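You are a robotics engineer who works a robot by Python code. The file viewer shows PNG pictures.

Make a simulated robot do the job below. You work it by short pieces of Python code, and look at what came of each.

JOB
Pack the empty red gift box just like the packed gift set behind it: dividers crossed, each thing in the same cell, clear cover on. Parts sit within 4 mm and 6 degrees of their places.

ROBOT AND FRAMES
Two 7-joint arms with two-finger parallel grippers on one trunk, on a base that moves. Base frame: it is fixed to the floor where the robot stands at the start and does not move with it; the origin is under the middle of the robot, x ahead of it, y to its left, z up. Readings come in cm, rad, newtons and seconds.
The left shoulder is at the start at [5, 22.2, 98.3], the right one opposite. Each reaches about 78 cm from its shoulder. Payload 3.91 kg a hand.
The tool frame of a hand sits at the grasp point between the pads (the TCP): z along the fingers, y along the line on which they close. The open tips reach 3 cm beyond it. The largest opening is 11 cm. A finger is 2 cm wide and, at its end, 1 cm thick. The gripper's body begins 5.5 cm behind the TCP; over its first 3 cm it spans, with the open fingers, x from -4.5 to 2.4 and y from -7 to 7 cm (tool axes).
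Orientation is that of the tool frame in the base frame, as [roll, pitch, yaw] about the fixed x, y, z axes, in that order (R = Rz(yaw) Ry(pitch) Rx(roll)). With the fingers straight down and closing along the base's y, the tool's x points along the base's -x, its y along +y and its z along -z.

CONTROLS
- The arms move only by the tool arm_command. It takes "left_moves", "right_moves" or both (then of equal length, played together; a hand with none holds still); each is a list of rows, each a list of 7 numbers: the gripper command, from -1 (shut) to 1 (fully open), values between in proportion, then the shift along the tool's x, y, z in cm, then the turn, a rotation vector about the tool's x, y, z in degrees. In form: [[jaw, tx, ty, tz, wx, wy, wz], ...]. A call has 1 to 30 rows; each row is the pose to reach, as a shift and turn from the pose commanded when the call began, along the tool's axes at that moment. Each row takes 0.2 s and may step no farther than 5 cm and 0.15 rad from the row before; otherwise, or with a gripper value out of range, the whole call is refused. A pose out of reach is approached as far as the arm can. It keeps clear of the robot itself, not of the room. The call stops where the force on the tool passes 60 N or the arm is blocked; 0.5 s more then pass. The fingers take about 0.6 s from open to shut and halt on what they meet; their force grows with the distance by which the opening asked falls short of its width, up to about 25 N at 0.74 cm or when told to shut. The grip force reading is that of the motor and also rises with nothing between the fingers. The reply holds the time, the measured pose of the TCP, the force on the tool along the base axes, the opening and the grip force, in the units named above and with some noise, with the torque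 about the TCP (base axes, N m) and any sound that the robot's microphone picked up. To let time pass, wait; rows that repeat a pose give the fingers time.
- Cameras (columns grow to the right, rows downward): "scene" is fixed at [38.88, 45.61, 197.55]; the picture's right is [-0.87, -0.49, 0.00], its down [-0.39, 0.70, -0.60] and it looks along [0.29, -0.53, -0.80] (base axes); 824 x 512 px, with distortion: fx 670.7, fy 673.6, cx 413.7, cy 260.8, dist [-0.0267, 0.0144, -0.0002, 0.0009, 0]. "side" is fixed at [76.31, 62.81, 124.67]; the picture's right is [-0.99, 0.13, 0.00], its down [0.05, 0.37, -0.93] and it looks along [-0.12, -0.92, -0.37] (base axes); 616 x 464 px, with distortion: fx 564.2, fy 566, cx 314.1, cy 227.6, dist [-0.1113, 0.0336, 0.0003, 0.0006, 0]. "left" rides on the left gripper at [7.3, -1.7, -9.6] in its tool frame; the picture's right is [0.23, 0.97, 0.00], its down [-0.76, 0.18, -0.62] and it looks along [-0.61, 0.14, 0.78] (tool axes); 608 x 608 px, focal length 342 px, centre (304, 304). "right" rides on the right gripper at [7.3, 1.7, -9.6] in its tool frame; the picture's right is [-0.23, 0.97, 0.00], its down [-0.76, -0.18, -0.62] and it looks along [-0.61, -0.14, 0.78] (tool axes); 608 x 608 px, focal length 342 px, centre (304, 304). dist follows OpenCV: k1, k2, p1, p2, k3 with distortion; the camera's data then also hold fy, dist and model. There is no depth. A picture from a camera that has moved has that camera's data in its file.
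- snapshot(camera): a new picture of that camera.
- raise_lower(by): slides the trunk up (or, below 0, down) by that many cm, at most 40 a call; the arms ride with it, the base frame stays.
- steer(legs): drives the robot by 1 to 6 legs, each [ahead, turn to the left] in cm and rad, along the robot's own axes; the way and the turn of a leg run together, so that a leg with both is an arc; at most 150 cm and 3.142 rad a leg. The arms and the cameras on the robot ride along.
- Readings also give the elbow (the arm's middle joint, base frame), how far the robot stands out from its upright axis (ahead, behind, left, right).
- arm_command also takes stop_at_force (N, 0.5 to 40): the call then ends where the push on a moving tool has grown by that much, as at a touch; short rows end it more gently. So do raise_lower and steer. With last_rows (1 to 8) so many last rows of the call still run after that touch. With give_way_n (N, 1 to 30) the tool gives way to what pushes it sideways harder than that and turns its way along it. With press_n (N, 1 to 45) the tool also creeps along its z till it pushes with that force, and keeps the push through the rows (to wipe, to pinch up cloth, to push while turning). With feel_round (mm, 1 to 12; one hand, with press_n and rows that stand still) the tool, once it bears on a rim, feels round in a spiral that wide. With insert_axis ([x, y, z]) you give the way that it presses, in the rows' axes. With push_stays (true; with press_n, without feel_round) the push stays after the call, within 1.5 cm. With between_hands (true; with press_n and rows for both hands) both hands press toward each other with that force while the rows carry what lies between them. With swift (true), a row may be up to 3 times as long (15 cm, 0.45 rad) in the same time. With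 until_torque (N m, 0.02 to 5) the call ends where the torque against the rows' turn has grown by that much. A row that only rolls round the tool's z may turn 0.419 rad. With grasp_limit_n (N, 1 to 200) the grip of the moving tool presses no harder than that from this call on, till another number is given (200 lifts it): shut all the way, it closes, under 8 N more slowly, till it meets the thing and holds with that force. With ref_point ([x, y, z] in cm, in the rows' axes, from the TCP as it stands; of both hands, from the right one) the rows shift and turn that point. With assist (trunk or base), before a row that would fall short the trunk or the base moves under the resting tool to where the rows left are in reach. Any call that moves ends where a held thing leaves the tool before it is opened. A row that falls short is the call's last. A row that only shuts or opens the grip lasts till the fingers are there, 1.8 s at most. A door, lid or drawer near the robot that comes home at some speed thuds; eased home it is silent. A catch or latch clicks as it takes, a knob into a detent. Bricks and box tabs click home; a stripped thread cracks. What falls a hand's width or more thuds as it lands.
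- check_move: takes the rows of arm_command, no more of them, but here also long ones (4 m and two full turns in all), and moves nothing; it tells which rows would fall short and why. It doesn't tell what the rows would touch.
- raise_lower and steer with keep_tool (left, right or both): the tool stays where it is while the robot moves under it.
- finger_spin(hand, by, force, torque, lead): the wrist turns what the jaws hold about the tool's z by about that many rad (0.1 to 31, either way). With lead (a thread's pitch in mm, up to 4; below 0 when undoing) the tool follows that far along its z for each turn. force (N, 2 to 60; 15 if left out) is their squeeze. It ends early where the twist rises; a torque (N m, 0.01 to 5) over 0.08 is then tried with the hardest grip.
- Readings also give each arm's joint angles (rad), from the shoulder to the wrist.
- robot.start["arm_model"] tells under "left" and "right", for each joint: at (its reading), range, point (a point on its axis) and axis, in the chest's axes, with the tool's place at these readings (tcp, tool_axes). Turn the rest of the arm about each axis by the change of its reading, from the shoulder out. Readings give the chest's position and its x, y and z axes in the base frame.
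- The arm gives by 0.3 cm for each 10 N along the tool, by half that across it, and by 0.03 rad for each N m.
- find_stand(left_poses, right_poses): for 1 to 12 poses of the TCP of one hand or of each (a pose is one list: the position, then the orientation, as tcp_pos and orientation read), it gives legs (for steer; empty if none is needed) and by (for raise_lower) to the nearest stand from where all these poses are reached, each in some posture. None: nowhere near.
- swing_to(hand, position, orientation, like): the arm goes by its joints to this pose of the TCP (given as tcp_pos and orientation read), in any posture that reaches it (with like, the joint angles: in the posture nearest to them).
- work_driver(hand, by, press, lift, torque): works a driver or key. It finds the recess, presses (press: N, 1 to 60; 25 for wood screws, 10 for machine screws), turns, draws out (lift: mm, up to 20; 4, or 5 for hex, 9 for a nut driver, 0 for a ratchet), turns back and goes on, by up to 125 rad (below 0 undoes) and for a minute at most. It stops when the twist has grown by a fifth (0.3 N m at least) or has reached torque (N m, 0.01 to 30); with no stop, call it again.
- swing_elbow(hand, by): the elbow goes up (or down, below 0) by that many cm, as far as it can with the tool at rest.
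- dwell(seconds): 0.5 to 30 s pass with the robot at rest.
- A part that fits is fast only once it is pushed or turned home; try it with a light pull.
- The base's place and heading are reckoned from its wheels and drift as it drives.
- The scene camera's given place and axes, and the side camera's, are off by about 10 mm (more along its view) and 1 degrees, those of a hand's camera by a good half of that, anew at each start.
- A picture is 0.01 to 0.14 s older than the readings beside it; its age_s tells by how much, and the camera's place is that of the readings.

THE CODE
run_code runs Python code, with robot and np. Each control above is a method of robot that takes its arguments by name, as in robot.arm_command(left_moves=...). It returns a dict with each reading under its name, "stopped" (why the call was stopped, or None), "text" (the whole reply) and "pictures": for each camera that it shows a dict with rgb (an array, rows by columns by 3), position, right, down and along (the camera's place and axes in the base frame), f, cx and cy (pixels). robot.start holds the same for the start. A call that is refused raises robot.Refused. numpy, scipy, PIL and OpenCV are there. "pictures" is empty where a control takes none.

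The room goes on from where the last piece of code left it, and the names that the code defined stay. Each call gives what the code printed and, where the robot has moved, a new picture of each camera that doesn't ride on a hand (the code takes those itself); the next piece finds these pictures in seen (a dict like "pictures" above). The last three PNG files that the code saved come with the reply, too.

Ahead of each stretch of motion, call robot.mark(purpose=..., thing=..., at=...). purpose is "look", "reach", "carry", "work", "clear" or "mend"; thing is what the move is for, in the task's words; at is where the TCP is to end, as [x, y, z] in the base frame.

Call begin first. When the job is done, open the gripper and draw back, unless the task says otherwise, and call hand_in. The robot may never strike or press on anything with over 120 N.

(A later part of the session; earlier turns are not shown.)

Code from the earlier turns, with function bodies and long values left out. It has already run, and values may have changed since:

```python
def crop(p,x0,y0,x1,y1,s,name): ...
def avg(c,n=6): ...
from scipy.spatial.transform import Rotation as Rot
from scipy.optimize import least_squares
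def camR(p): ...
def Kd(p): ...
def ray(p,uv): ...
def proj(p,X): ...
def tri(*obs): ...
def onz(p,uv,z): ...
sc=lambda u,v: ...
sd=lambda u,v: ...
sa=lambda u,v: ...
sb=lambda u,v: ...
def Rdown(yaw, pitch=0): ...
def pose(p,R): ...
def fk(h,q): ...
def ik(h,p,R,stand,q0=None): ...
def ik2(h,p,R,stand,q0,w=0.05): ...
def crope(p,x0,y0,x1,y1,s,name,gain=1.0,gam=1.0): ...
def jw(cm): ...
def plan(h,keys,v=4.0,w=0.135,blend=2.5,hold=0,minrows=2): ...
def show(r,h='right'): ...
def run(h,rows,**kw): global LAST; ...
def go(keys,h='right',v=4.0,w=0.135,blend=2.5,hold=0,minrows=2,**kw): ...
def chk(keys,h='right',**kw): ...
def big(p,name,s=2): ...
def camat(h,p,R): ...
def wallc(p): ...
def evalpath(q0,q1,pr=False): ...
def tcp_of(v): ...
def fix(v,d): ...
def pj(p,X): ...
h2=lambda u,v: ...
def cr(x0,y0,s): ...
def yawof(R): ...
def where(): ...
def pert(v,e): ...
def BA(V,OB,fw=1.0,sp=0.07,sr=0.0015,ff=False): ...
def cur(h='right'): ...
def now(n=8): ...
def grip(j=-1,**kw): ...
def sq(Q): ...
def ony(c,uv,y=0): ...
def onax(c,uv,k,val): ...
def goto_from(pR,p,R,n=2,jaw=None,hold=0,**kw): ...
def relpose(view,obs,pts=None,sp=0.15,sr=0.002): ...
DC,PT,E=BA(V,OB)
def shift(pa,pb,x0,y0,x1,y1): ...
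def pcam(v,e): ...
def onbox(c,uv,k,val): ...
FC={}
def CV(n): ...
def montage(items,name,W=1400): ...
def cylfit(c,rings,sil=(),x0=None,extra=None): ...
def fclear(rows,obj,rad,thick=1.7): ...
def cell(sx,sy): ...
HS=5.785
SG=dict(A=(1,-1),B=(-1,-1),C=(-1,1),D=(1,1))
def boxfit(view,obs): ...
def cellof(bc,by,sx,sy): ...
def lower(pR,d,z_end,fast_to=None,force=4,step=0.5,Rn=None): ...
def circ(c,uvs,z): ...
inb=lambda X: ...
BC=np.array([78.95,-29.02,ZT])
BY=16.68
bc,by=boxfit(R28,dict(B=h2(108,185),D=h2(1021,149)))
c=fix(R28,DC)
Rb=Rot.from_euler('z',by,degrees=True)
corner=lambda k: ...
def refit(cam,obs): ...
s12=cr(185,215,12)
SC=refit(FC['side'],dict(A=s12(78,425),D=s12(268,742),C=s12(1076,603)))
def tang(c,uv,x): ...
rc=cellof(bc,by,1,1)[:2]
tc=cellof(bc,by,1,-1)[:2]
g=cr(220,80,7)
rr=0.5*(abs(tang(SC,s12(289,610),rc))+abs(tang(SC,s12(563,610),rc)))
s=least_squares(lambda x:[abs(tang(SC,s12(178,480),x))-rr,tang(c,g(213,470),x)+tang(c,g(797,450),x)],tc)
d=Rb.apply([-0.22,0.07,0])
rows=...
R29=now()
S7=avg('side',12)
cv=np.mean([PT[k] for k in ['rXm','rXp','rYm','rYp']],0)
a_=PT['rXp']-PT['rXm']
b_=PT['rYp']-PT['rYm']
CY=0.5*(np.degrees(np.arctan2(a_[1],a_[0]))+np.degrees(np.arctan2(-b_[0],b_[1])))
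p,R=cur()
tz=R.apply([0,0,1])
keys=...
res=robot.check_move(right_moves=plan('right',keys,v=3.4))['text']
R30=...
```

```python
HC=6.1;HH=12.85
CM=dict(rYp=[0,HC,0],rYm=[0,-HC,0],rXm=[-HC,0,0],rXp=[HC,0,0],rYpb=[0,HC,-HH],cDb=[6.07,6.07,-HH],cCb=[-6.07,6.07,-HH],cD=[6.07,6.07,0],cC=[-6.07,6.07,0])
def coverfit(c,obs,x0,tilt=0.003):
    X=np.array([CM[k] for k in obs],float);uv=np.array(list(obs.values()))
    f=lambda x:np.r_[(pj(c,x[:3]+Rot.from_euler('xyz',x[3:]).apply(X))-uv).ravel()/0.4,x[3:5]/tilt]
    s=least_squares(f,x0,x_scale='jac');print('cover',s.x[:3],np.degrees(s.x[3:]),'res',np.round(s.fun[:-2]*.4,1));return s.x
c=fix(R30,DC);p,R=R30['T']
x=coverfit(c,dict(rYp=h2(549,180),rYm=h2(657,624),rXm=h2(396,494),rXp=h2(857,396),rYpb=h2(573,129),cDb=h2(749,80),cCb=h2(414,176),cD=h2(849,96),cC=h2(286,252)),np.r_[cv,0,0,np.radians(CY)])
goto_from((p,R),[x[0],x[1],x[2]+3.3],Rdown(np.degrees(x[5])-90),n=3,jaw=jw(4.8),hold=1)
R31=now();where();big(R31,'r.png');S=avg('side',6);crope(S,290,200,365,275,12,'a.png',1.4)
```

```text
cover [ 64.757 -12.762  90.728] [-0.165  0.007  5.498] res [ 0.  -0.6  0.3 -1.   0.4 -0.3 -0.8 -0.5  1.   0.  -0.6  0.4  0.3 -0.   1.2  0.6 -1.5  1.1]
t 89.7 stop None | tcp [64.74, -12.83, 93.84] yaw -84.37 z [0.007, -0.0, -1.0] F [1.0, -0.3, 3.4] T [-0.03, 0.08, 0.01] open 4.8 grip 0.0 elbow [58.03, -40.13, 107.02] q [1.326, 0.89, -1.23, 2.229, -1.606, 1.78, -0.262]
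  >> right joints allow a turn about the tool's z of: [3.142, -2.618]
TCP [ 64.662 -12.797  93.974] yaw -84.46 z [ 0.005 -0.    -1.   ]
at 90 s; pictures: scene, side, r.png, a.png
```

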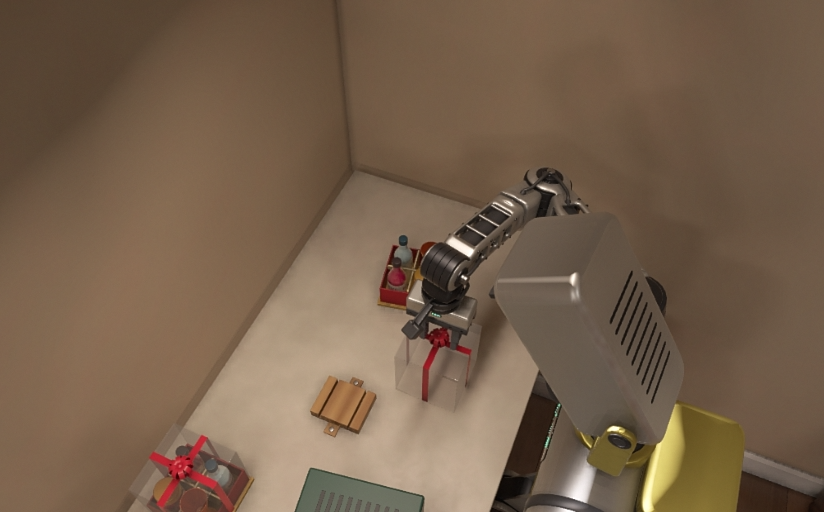

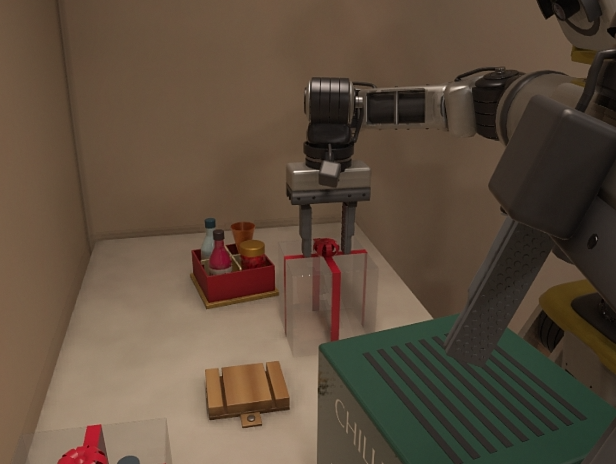

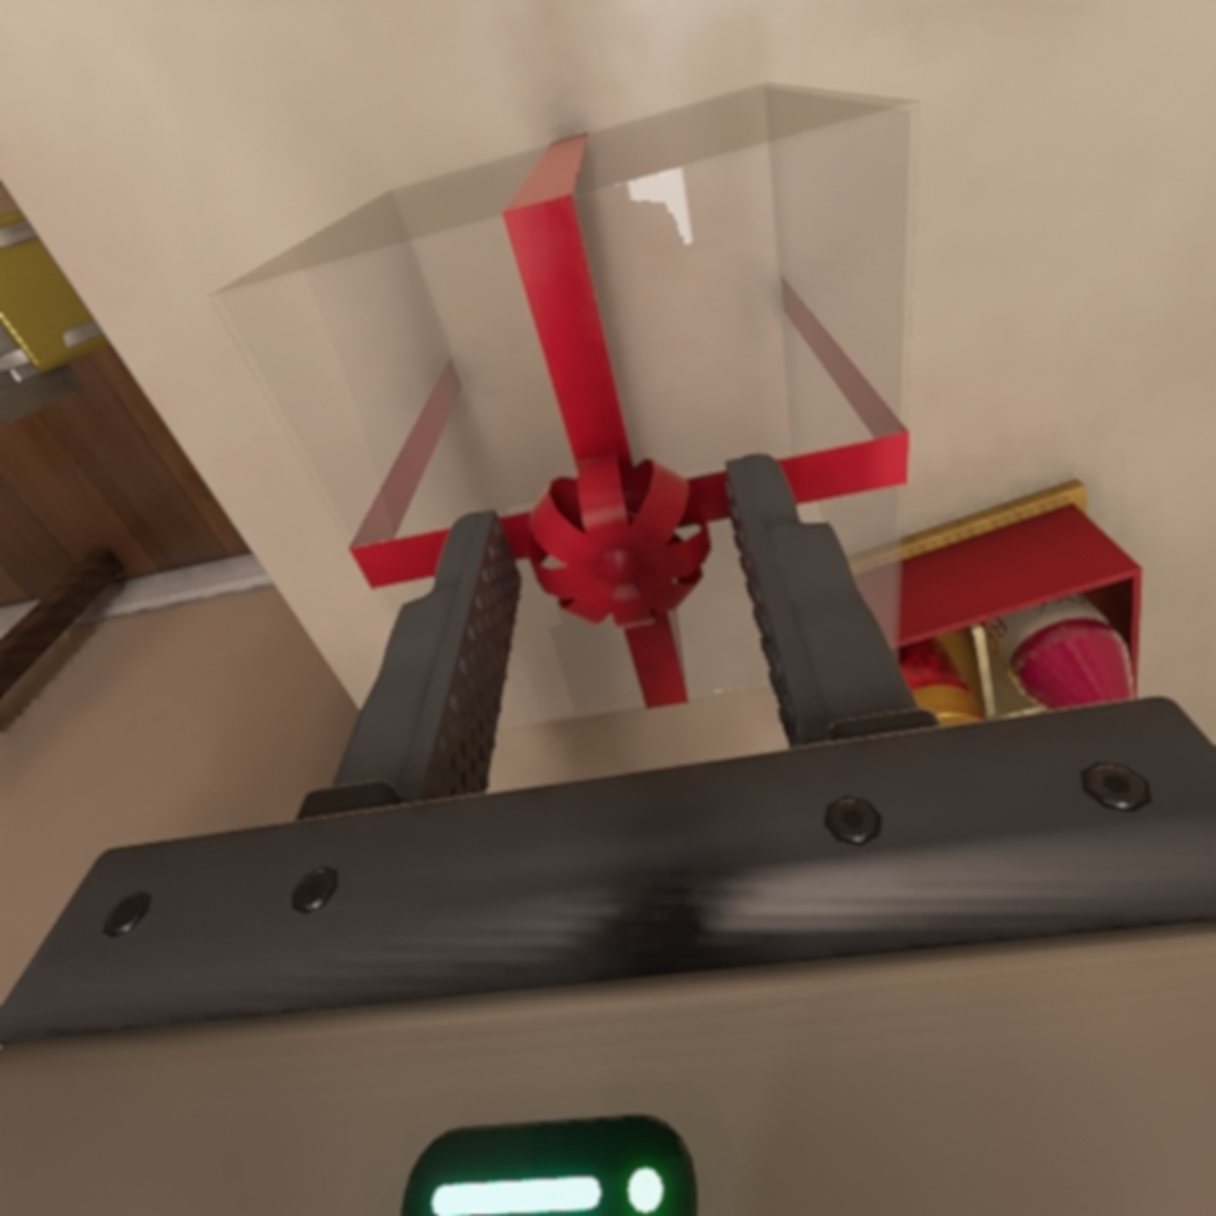

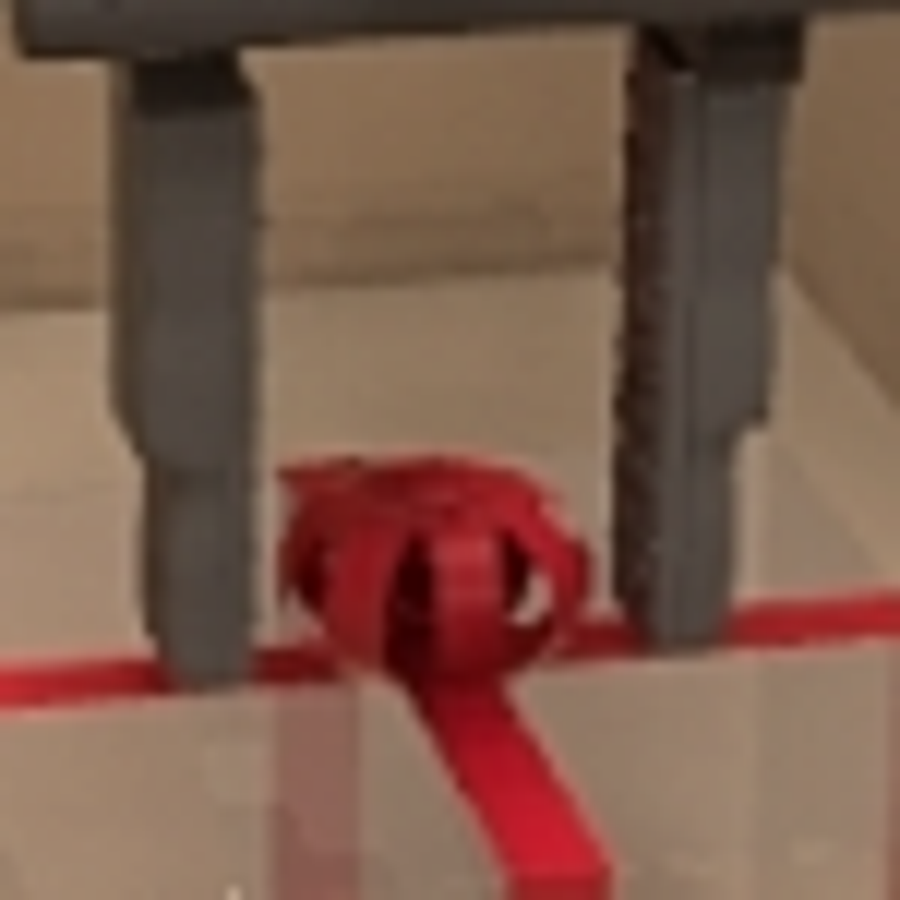

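```python
run('right',[[jw(4.2),0,0.06,-0.22,0,0,0],[-1,0,0.06,-0.22,0,0,0],[-1,0,0.06,-0.22,0,0,0]])
G7=now();p,R=where();big(G7,'r.png')
Rp=Rdown(BY-90)
keys=[(p+[0,0,5],None,None),([66,-14,107],Rdown(-83),None),([70,-19,108.3],Rdown(-80),None),([BC[0],BC[1],108.3],Rp,None),([BC[0],BC[1],101.5],Rp,None)]
chk(keys,v=3.0)
```

```text
t 90.5 stop None | tcp [64.77, -12.62, 94.12] yaw -84.32 z [-0.0, 0.006, -1.0] F [0.1, 0.1, 0.0] T [0.02, -0.03, -0.03] open 3.46 grip 25.1 elbow [58.03, -40.43, 107.39] q [1.326, 0.892, -1.225, 2.225, -1.599, 1.78, -0.267]
  >> right joints allow a turn about the tool's z of: [3.142, -2.618]
TCP [ 64.717 -12.724  94.12 ] yaw -84.38 z [ 0.     0.006 -1.   ]
15 every row is in reach
at 91 s; pictures: scene, side, r.png
```

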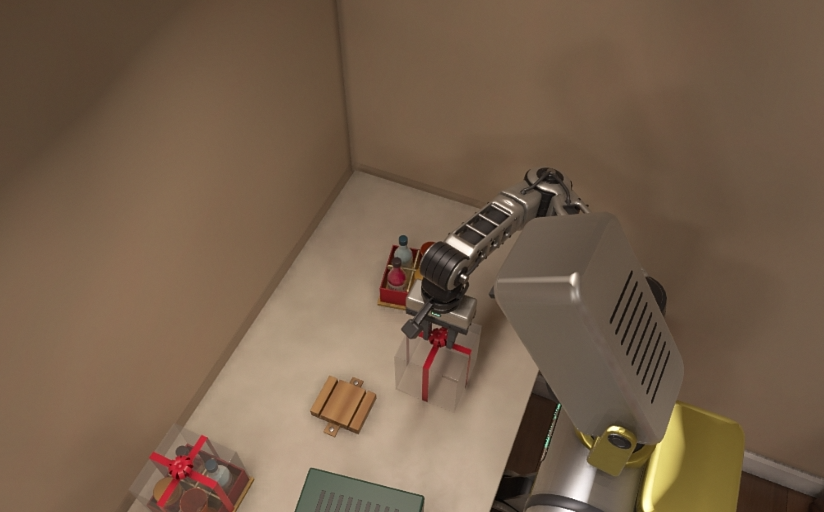

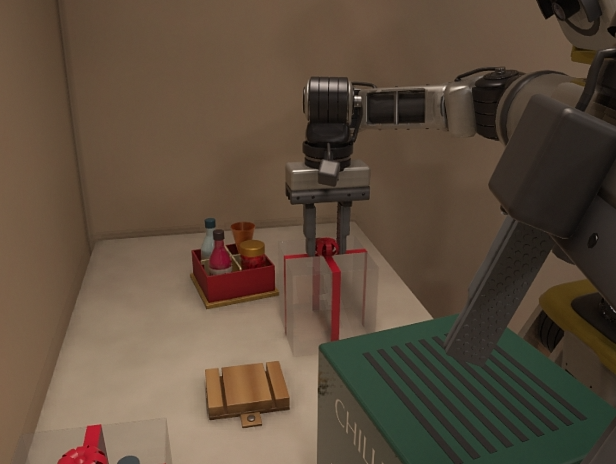

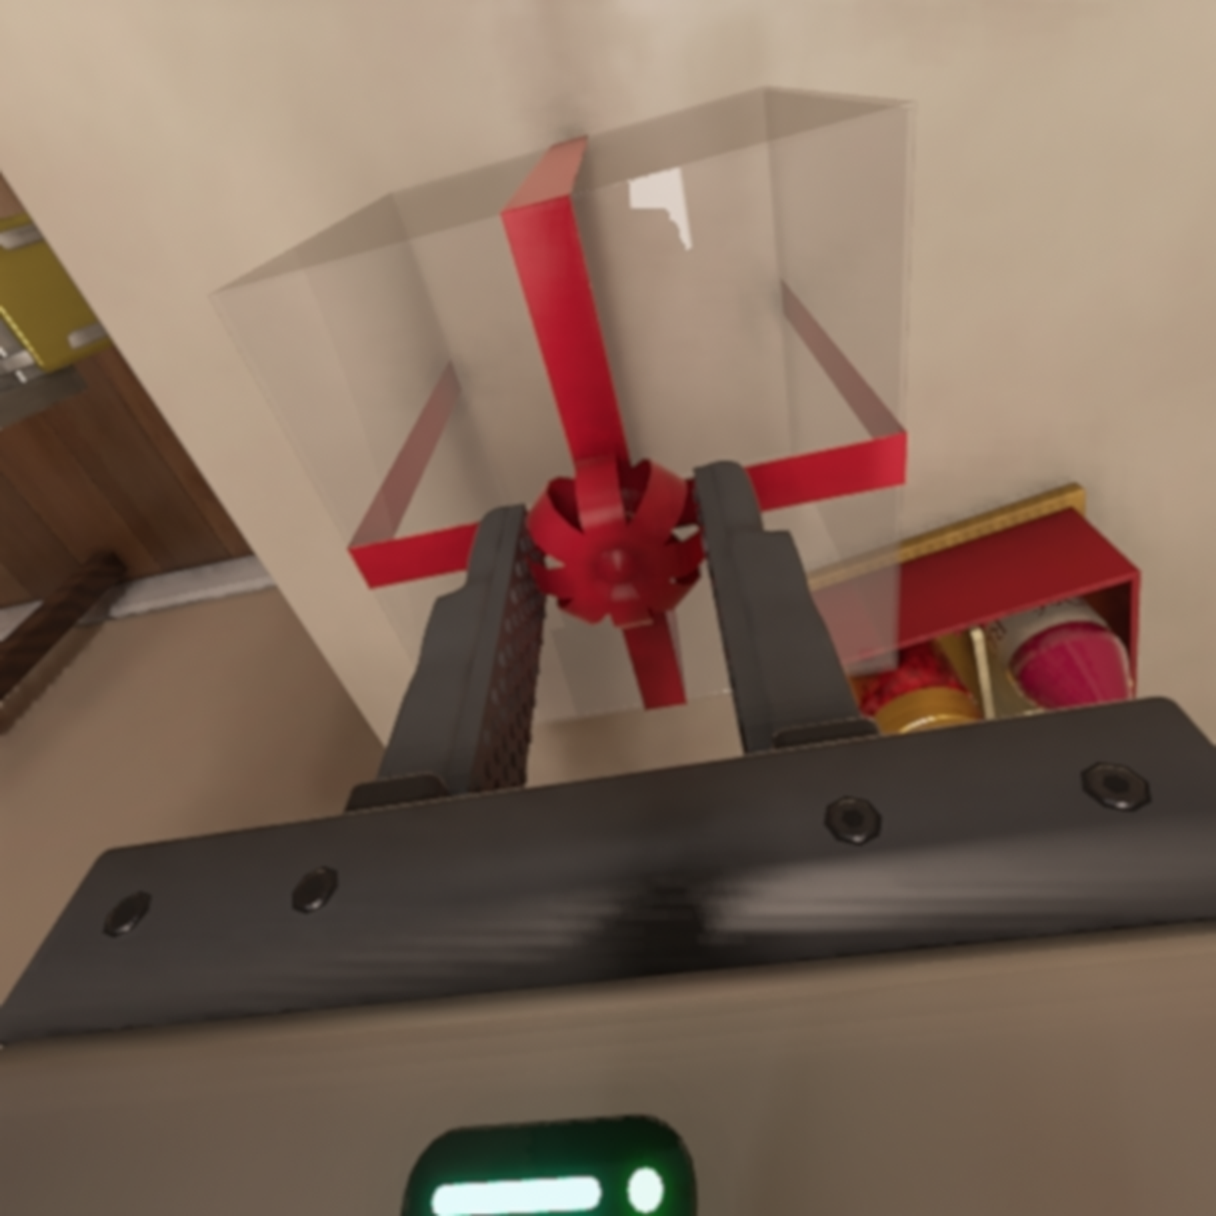

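```python
robot.mark(purpose='carry',thing='clear cover',at=[float(BC[0]),float(BC[1]),94.9])
keys=[(p+[0,0,5],None,None),([66,-14,107],Rdown(-83),None),([70,-19,108.6],Rdown(-80),None),([BC[0],BC[1],108.0],Rp,None)]
go(keys,v=3.0,hold=1)
where();R32=now();big(R32,'r.png');S11=avg('side',8);crope(S11,170,130,300,315,7,'a.png',1.4)
```

```text
t 93.7 stop None | tcp [78.82, -28.96, 108.09] yaw -73.37 z [0.0, -0.002, -1.0] F [-0.3, -0.4, 0.5] T [0.02, 0.03, 0.0] open 3.46 grip 24.8 elbow [55.38, -42.64, 117.22] q [1.929, 0.997, -1.555, 1.459, -1.408, 1.904, -1.271]
  >> right joints allow a turn about the tool's z of: [4.189, -1.745]
TCP [ 78.882 -29.02  108.103] yaw -73.45 z [ 0.001 -0.001 -1.   ]
at 94 s; pictures: scene, side, r.png, a.png
```

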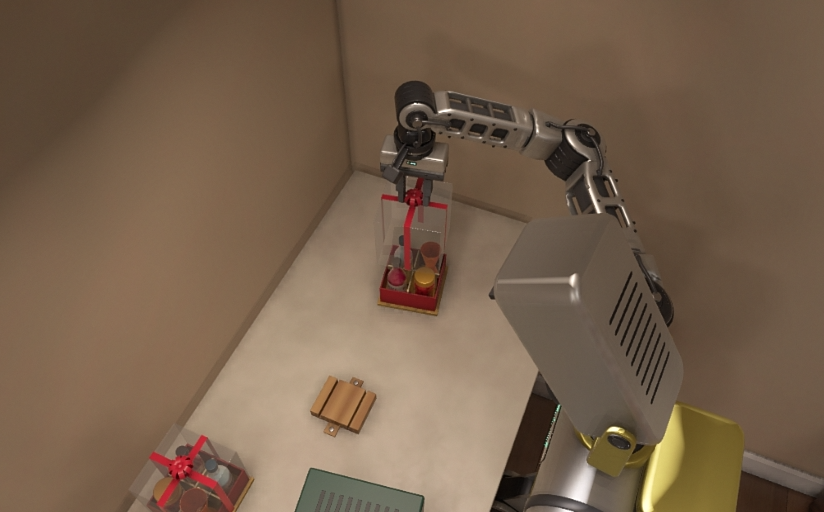

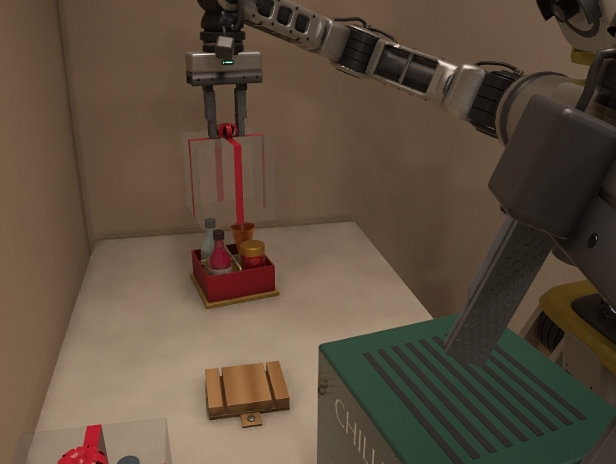

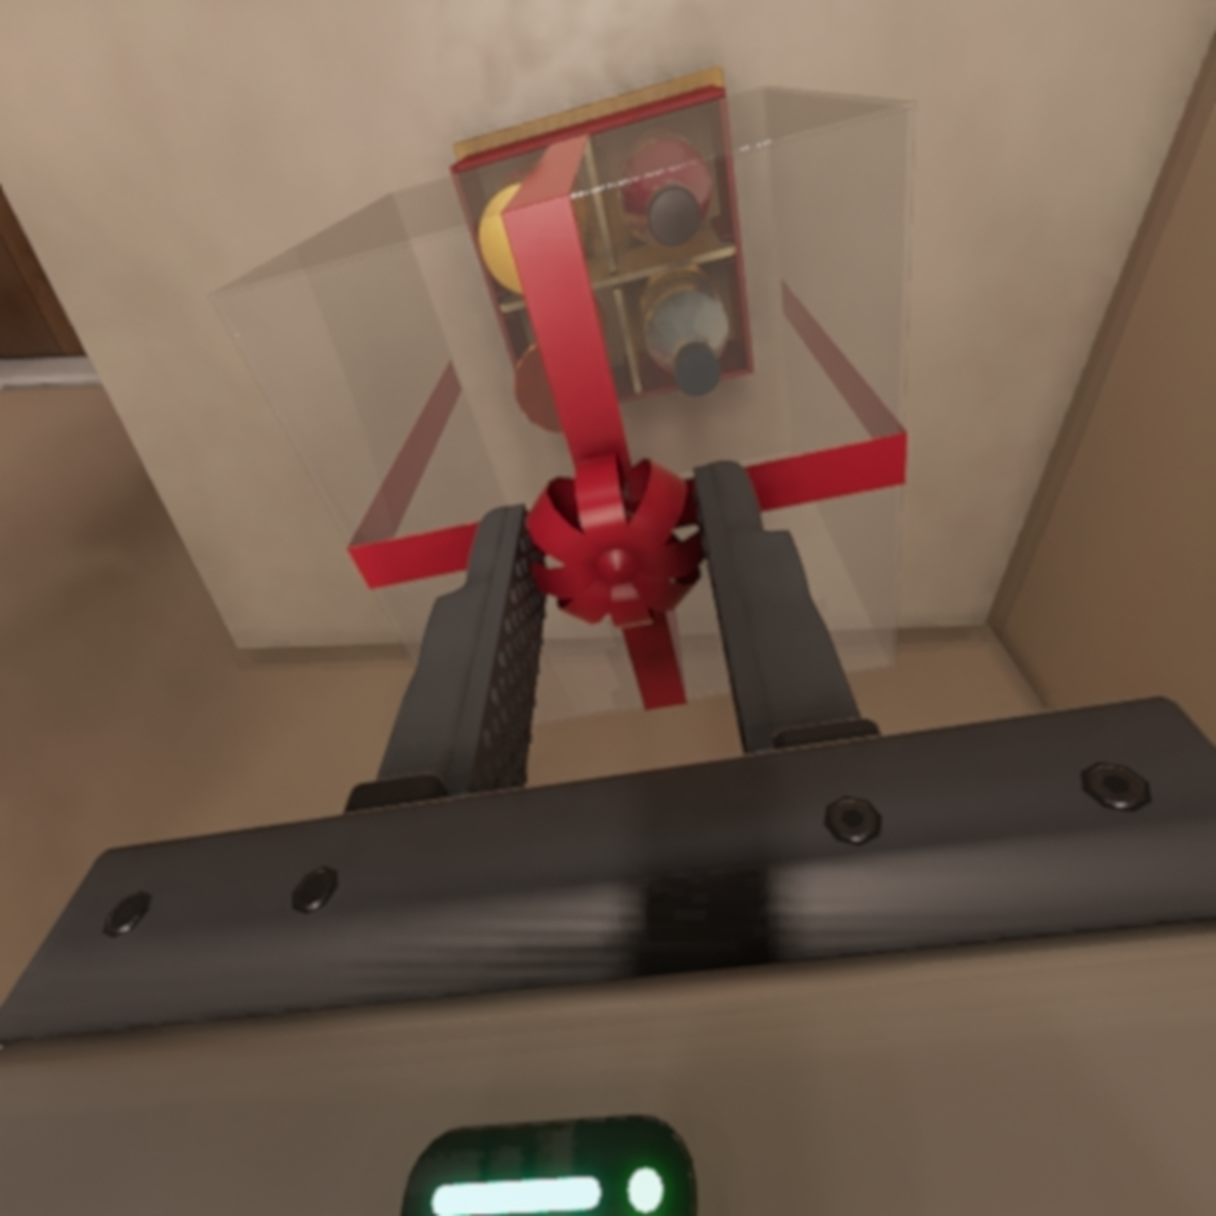

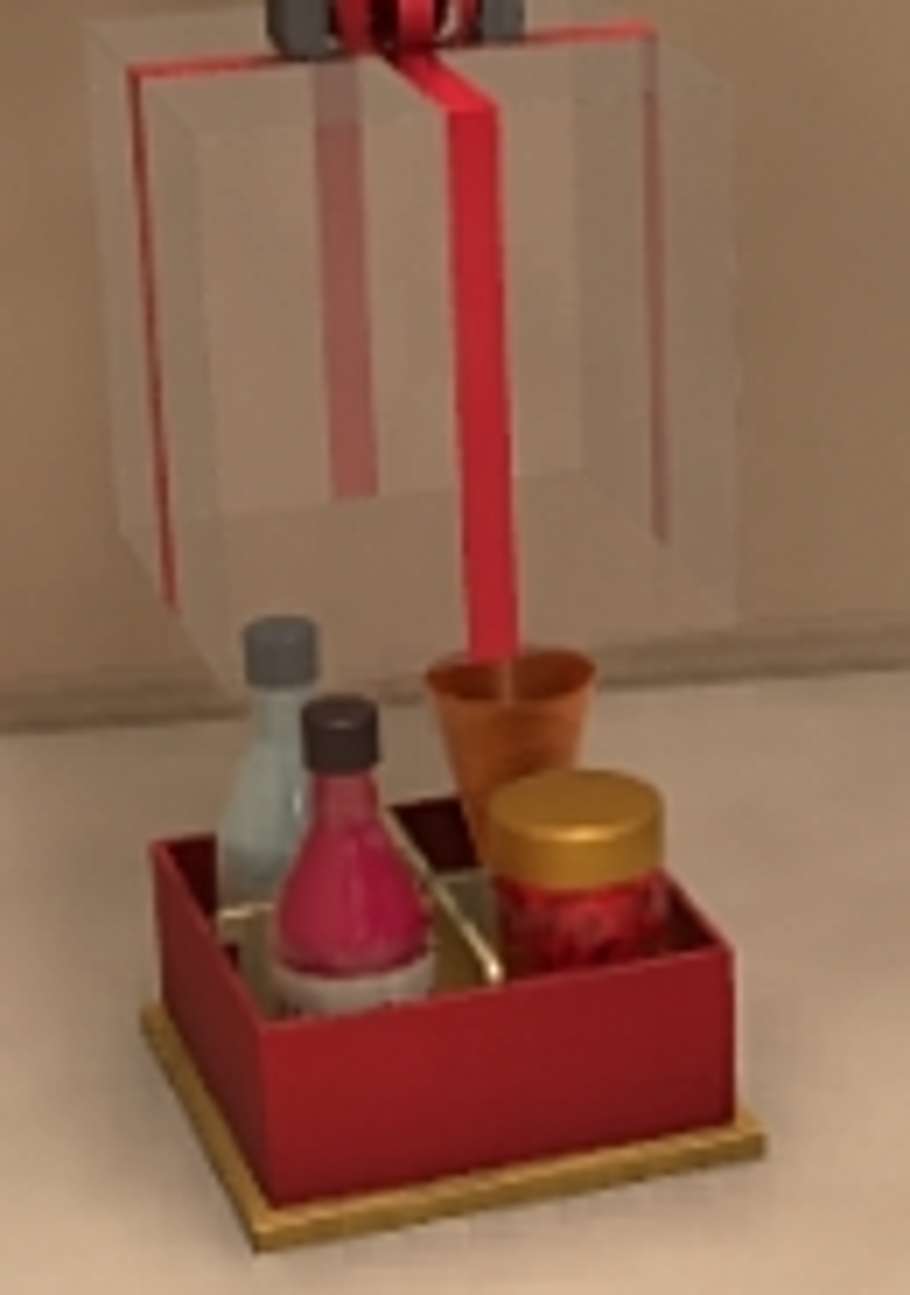

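```python
c=fix(R32,DC);p,R=R32['T']
CO=dict(rYp=h2(537,205),rYm=h2(665,707),rXm=h2(359,568),rXp=h2(906,458),rYpb=h2(571,139),cDb=h2(766,87),cCb=h2(392,193),cD=h2(914,101),cC=h2(209,295))
x=coverfit(c,CO,np.r_[p-[0,0,3.4],0,0,np.radians(BY)],tilt=0.02)
Rc=Rot.from_euler('xyz',x[3:]);botc=x[:3]+Rc.apply([0,0,-HH]);print('bottom centre',botc,'in tool',R.inv().apply(botc-p),R.inv().apply(x[:3]-p))
bc,by=boxfit(R32,dict(C=h2(450,167),D=h2(725,94),A=h2(754,373)))
print('tonic',inb(onz(c,h2(698,374),89.97)),'rose',inb(onz(c,h2(674,217),89.97)),'cover',inb(botc))
BT=R.inv().apply(botc-p);RCT=R.inv()*Rc
Rw=Rot.from_euler('z',0.5*(by+BY),degrees=True)*RCT.inv();tgt=np.r_[0.5*(bc[:2]+BC[:2]),84.2]-Rw.apply(BT);print(tgt,yawof(Rw),Rw.as_matrix()[:,2])
d=tgt-p;w=np.degrees((R.inv()*Rw).as_rotvec());print(d,w)
if np.linalg.norm(d[:2])<0.6 and np.abs(w).max()<1.5:
    fr=[(0.5,0.08),(1,0.25),(1,0.47),(1,0.69),(1,0.88),(1,1),(1,1)]
    run('right',[[-1]+[float(v) for v in np.r_[R.inv().apply([d[0]*a,d[1]*a,d[2]*b]),w*a]] for a,b in fr])
    where();R33=now();big(R33,'r.png');S12=avg('side',10);crope(S12,175,195,290,315,11,'a.png',1.5)
```

```text
cover [ 78.854 -28.976 104.833] [-0.505  0.027 16.588] res [-1.1 -0.5  0.4 -0.6  0.3 -0.  -0.5  0.  -0.   0.9  0.2 -0.3 -0.3  0.1  0.9  0.5  0.1 -0. ]
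bottom centre [ 78.881 -29.086  91.984] in tool [-0.049 -0.031 16.119] [ 0.053 -0.017  3.27 ]
box [ 78.938 -29.096  16.178   0.069] res [ 0.8  0.5  0.  -0.8 -1.   0.3]
tonic [ 2.836 -2.784] rose [2.797 3.005] cover [-0.052  0.026]
[ 78.979 -29.13  100.319] -73.61409271406644 [-0.001  0.008 -1.   ]
[ 0.096 -0.11  -7.784] [-0.028  0.505  0.16 ]
t 95.3 stop None | tcp [79.03, -29.17, 100.19] yaw -73.49 z [-0.002, 0.008, -1.0] F [0.1, 0.4, 0.0] T [0.01, 0.0, 0.0] open 3.46 grip 25.2 elbow [54.57, -43.56, 114.71] q [1.784, 1.065, -1.607, 1.56, -1.461, 1.719, -1.258]
  >> right joints allow a turn about the tool's z of: [4.189, -1.745]
TCP [ 79.031 -29.214 100.224] yaw -73.46 z [-0.003  0.008 -1.   ]
at 95 s; pictures: scene, side, r.png, a.png
```

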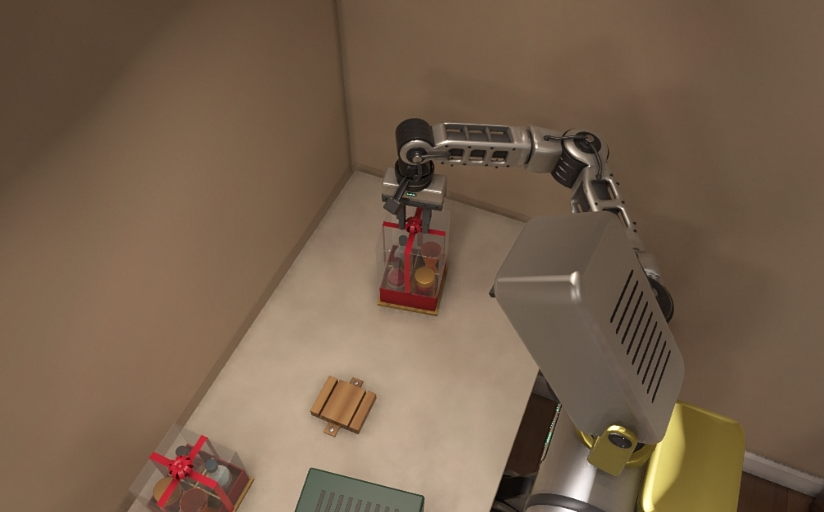

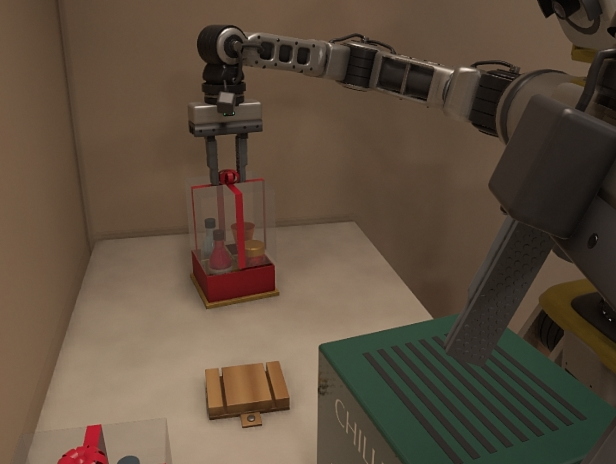

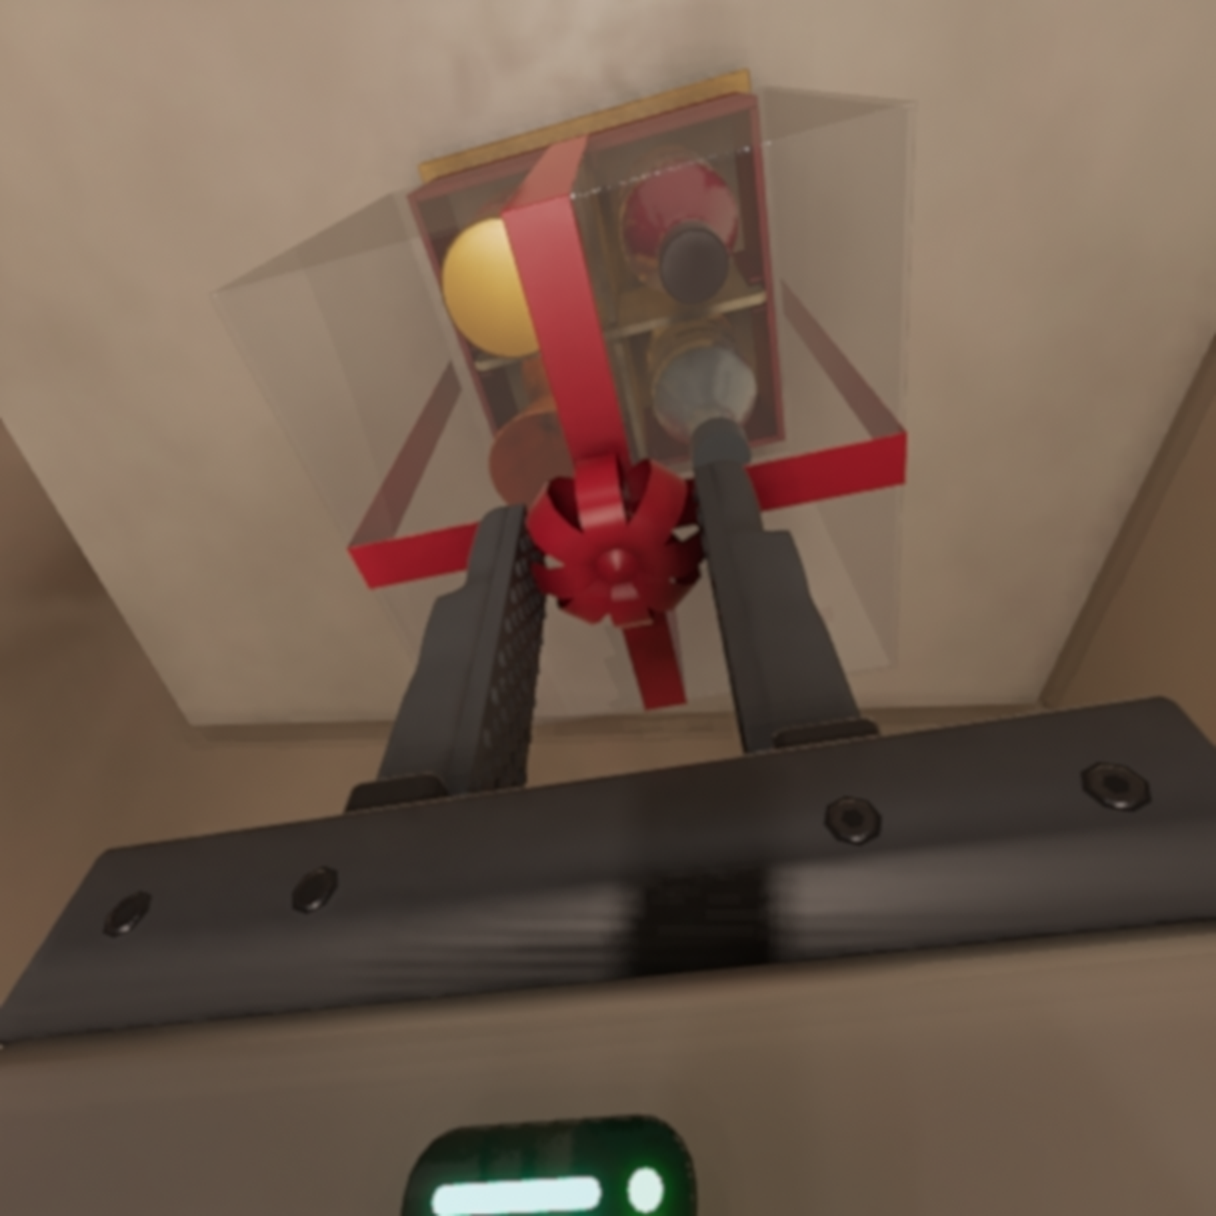

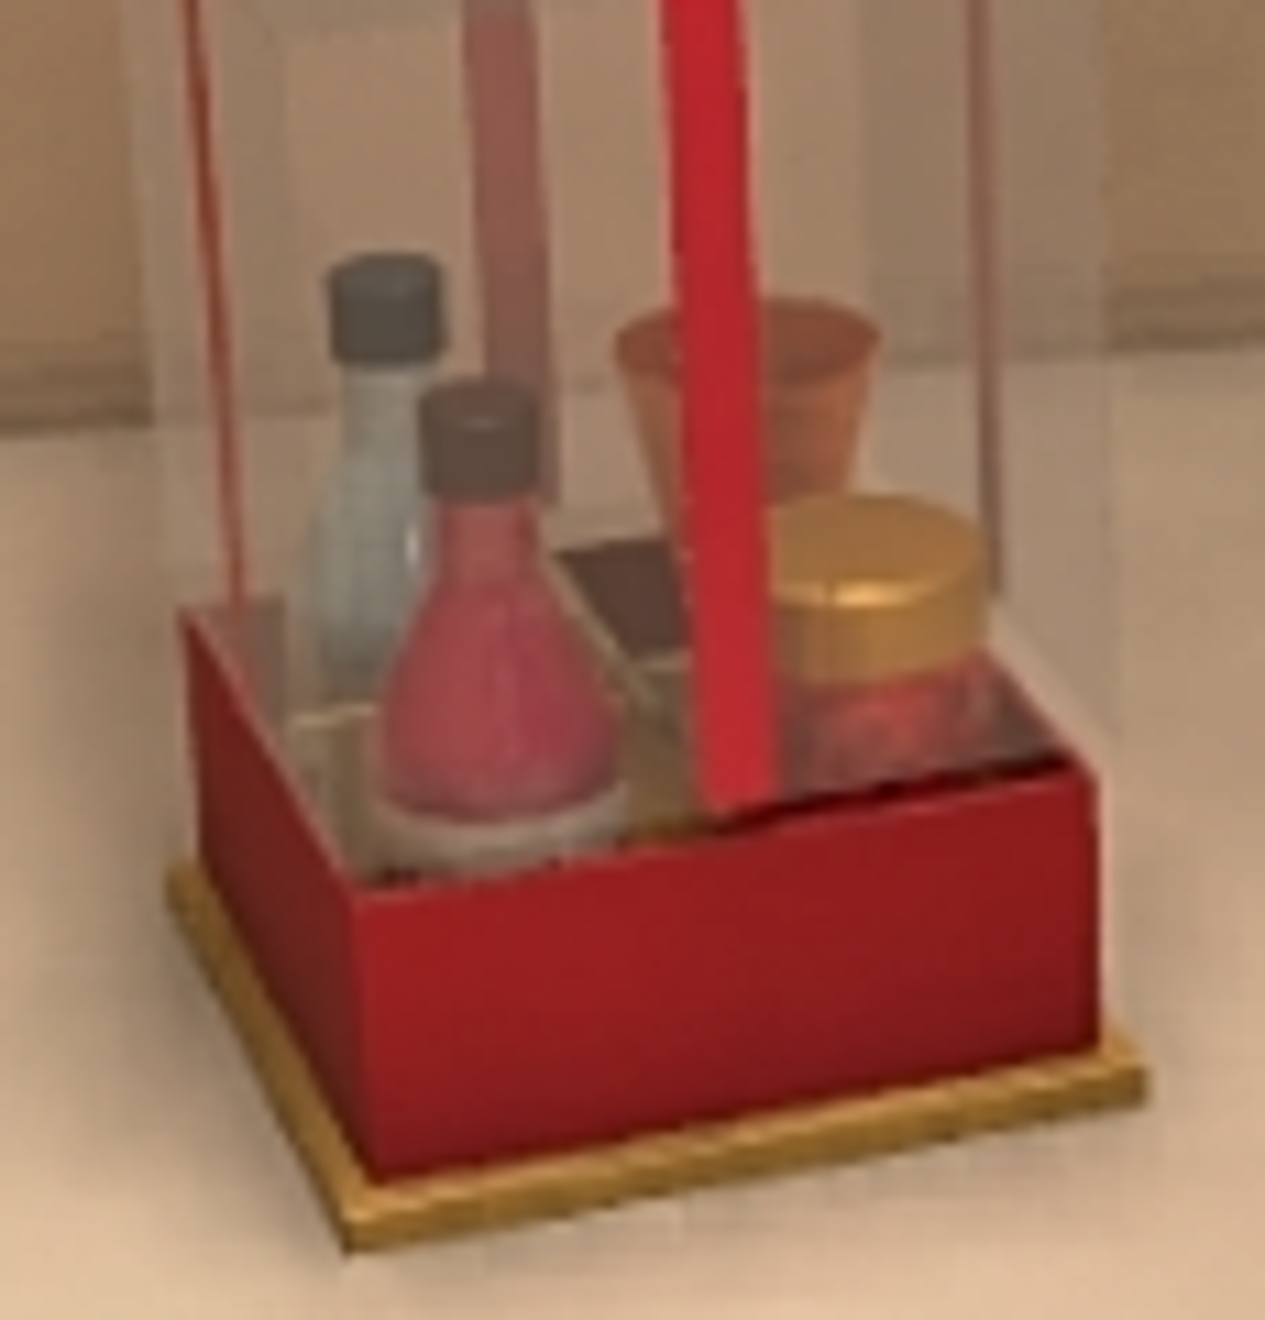

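```python
R33=now(16)
crope(R33,180,25,400,115,6,'a.png',1.3);crope(R33,340,110,410,240,9,'b.png',1.5);crope(R33,185,80,265,230,8,'c.png',1.5)
```

```text
at 95 s; pictures: a.png, b.png, c.png
```

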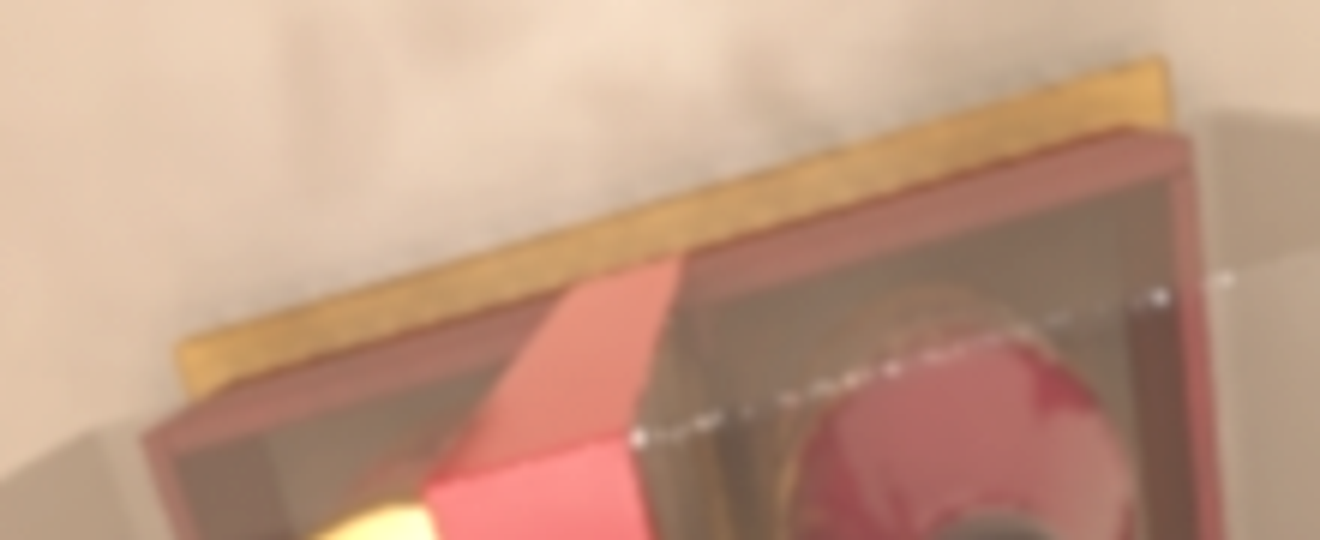

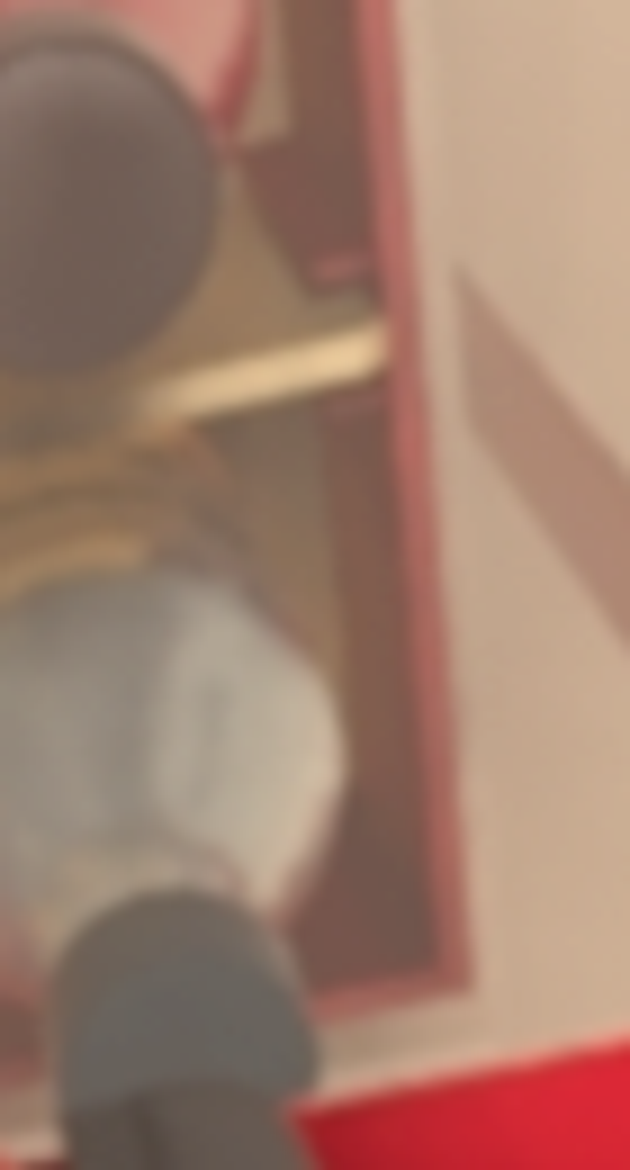

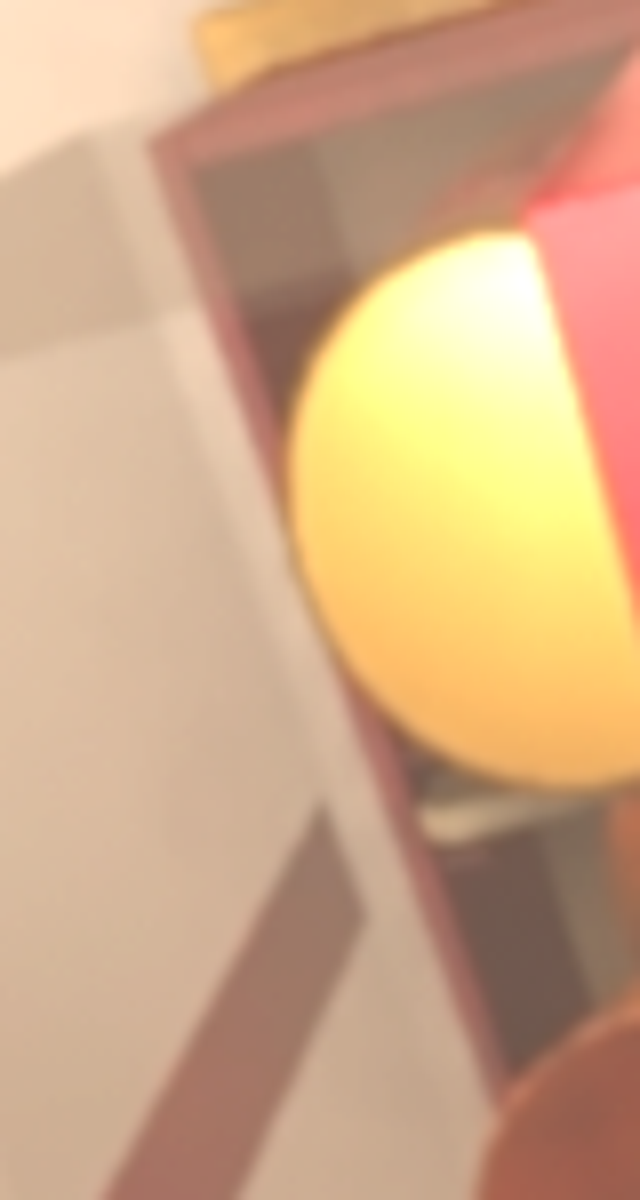

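```python
a=cr(180,25,6);b=cr(340,110,9);g=cr(185,80,8)
bc,by=boxfit(R33,dict(C=a(138,438),D=a(1194,140),A=b(475,990)));c=fix(R33,DC);p,R=R33['T']
zb=(p+R.apply(BT))[2];print('zb',zb,'model centre',inb(p+R.apply(BT)),'cover yaw',(R*RCT).as_euler('xyz',degrees=True))
for dz in [0,0.15]:
    print([ (k,inb(onz(c,uv,zb+dz))) for k,uv in dict(rYp=a(627,268),D=a(1218,106),C=a(88,428),rXp=b(465,341),rXm=g(345,857)).items()])
s11=cr(175,195,11);Rb=Rot.from_euler('z',by,degrees=True);SC=refit(FC['side'],dict(A=s11(177,610),D=s11(350,897),C=s11(1098,770)))
print('side rYp',Rb.inv().apply(onz(SC,s11(740,805),zb)-bc),tri((SC,s11(740,805)),(c,a(627,268)))[0],inb(tri((SC,s11(740,805)),(c,a(627,268)))[0]))
```

```text
box [ 79.02  -29.058  16.631   0.154] res [ 0.6 -0.  -0.4 -0.1 -0.3  0. ]
zb 84.10431437294932 model centre [-0.069 -0.071] cover yaw [ 0.012  0.078 16.579]
[('rYp', array([-0.113,  6.079])), ('D', array([5.997, 6.02 ])), ('C', array([-6.194,  6.031])), ('rXp', array([ 6.058, -0.068])), ('rXm', array([-6.22 , -0.058]))]
[('rYp', array([-0.103,  6.087])), ('D', array([5.972, 6.028])), ('C', array([-6.149,  6.039])), ('rXp', array([ 6.032, -0.025])), ('rXm', array([-6.174, -0.015]))]
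refit [ 0.21 -0.19  0.08  0.21 -0.29 -0.03]
side rYp [-0.079  6.098  0.586] [ 77.185 -23.266  84.092] [-0.1    6.075]
at 95 s; pictures: none, as the robot has not moved
```

```python
d=Rb.apply([0.09,0.035,0])
zs=[-0.15,-0.35]+list(np.arange(-0.75,-6.3,-0.45))
rows=[[-1]+[float(v) for v in np.r_[R.inv().apply([d[0],d[1],z]),0,0,0]] for z in zs]
run('right',rows,stop_at_force=5)
where();R34=now();big(R34,'r.png');S13=avg('side',10);crope(S13,175,195,290,315,11,'a.png',1.5)
```

```text
t 98.9 stop stopped in row 15 (right hand): the force on the tool changed by as much as was asked; the commanded pose now lies on the row's line, as far along as the tool got | tcp [79.29, -29.0, 94.94] yaw -73.37 z [-0.001, 0.007, -1.0] F [0.5, -0.4, -0.1] T [0.0, -0.02, 0.0] open 3.46 grip 25.1 elbow [54.62, -44.07, 112.79] q [1.676, 1.08, -1.634, 1.59, -1.515, 1.597, -1.253]
  >> right joints allow a turn about the tool's z of: [4.189, -1.745]
  >> stopped in row 15 (right hand): the force on the tool changed by as much as was asked; the commanded pose now lies on the row's line, as far along as the tool got
TCP [ 79.15  -29.06   94.846] yaw -73.41 z [-0.002  0.007 -1.   ]
at 99 s; pictures: scene, side, r.png, a.png
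```

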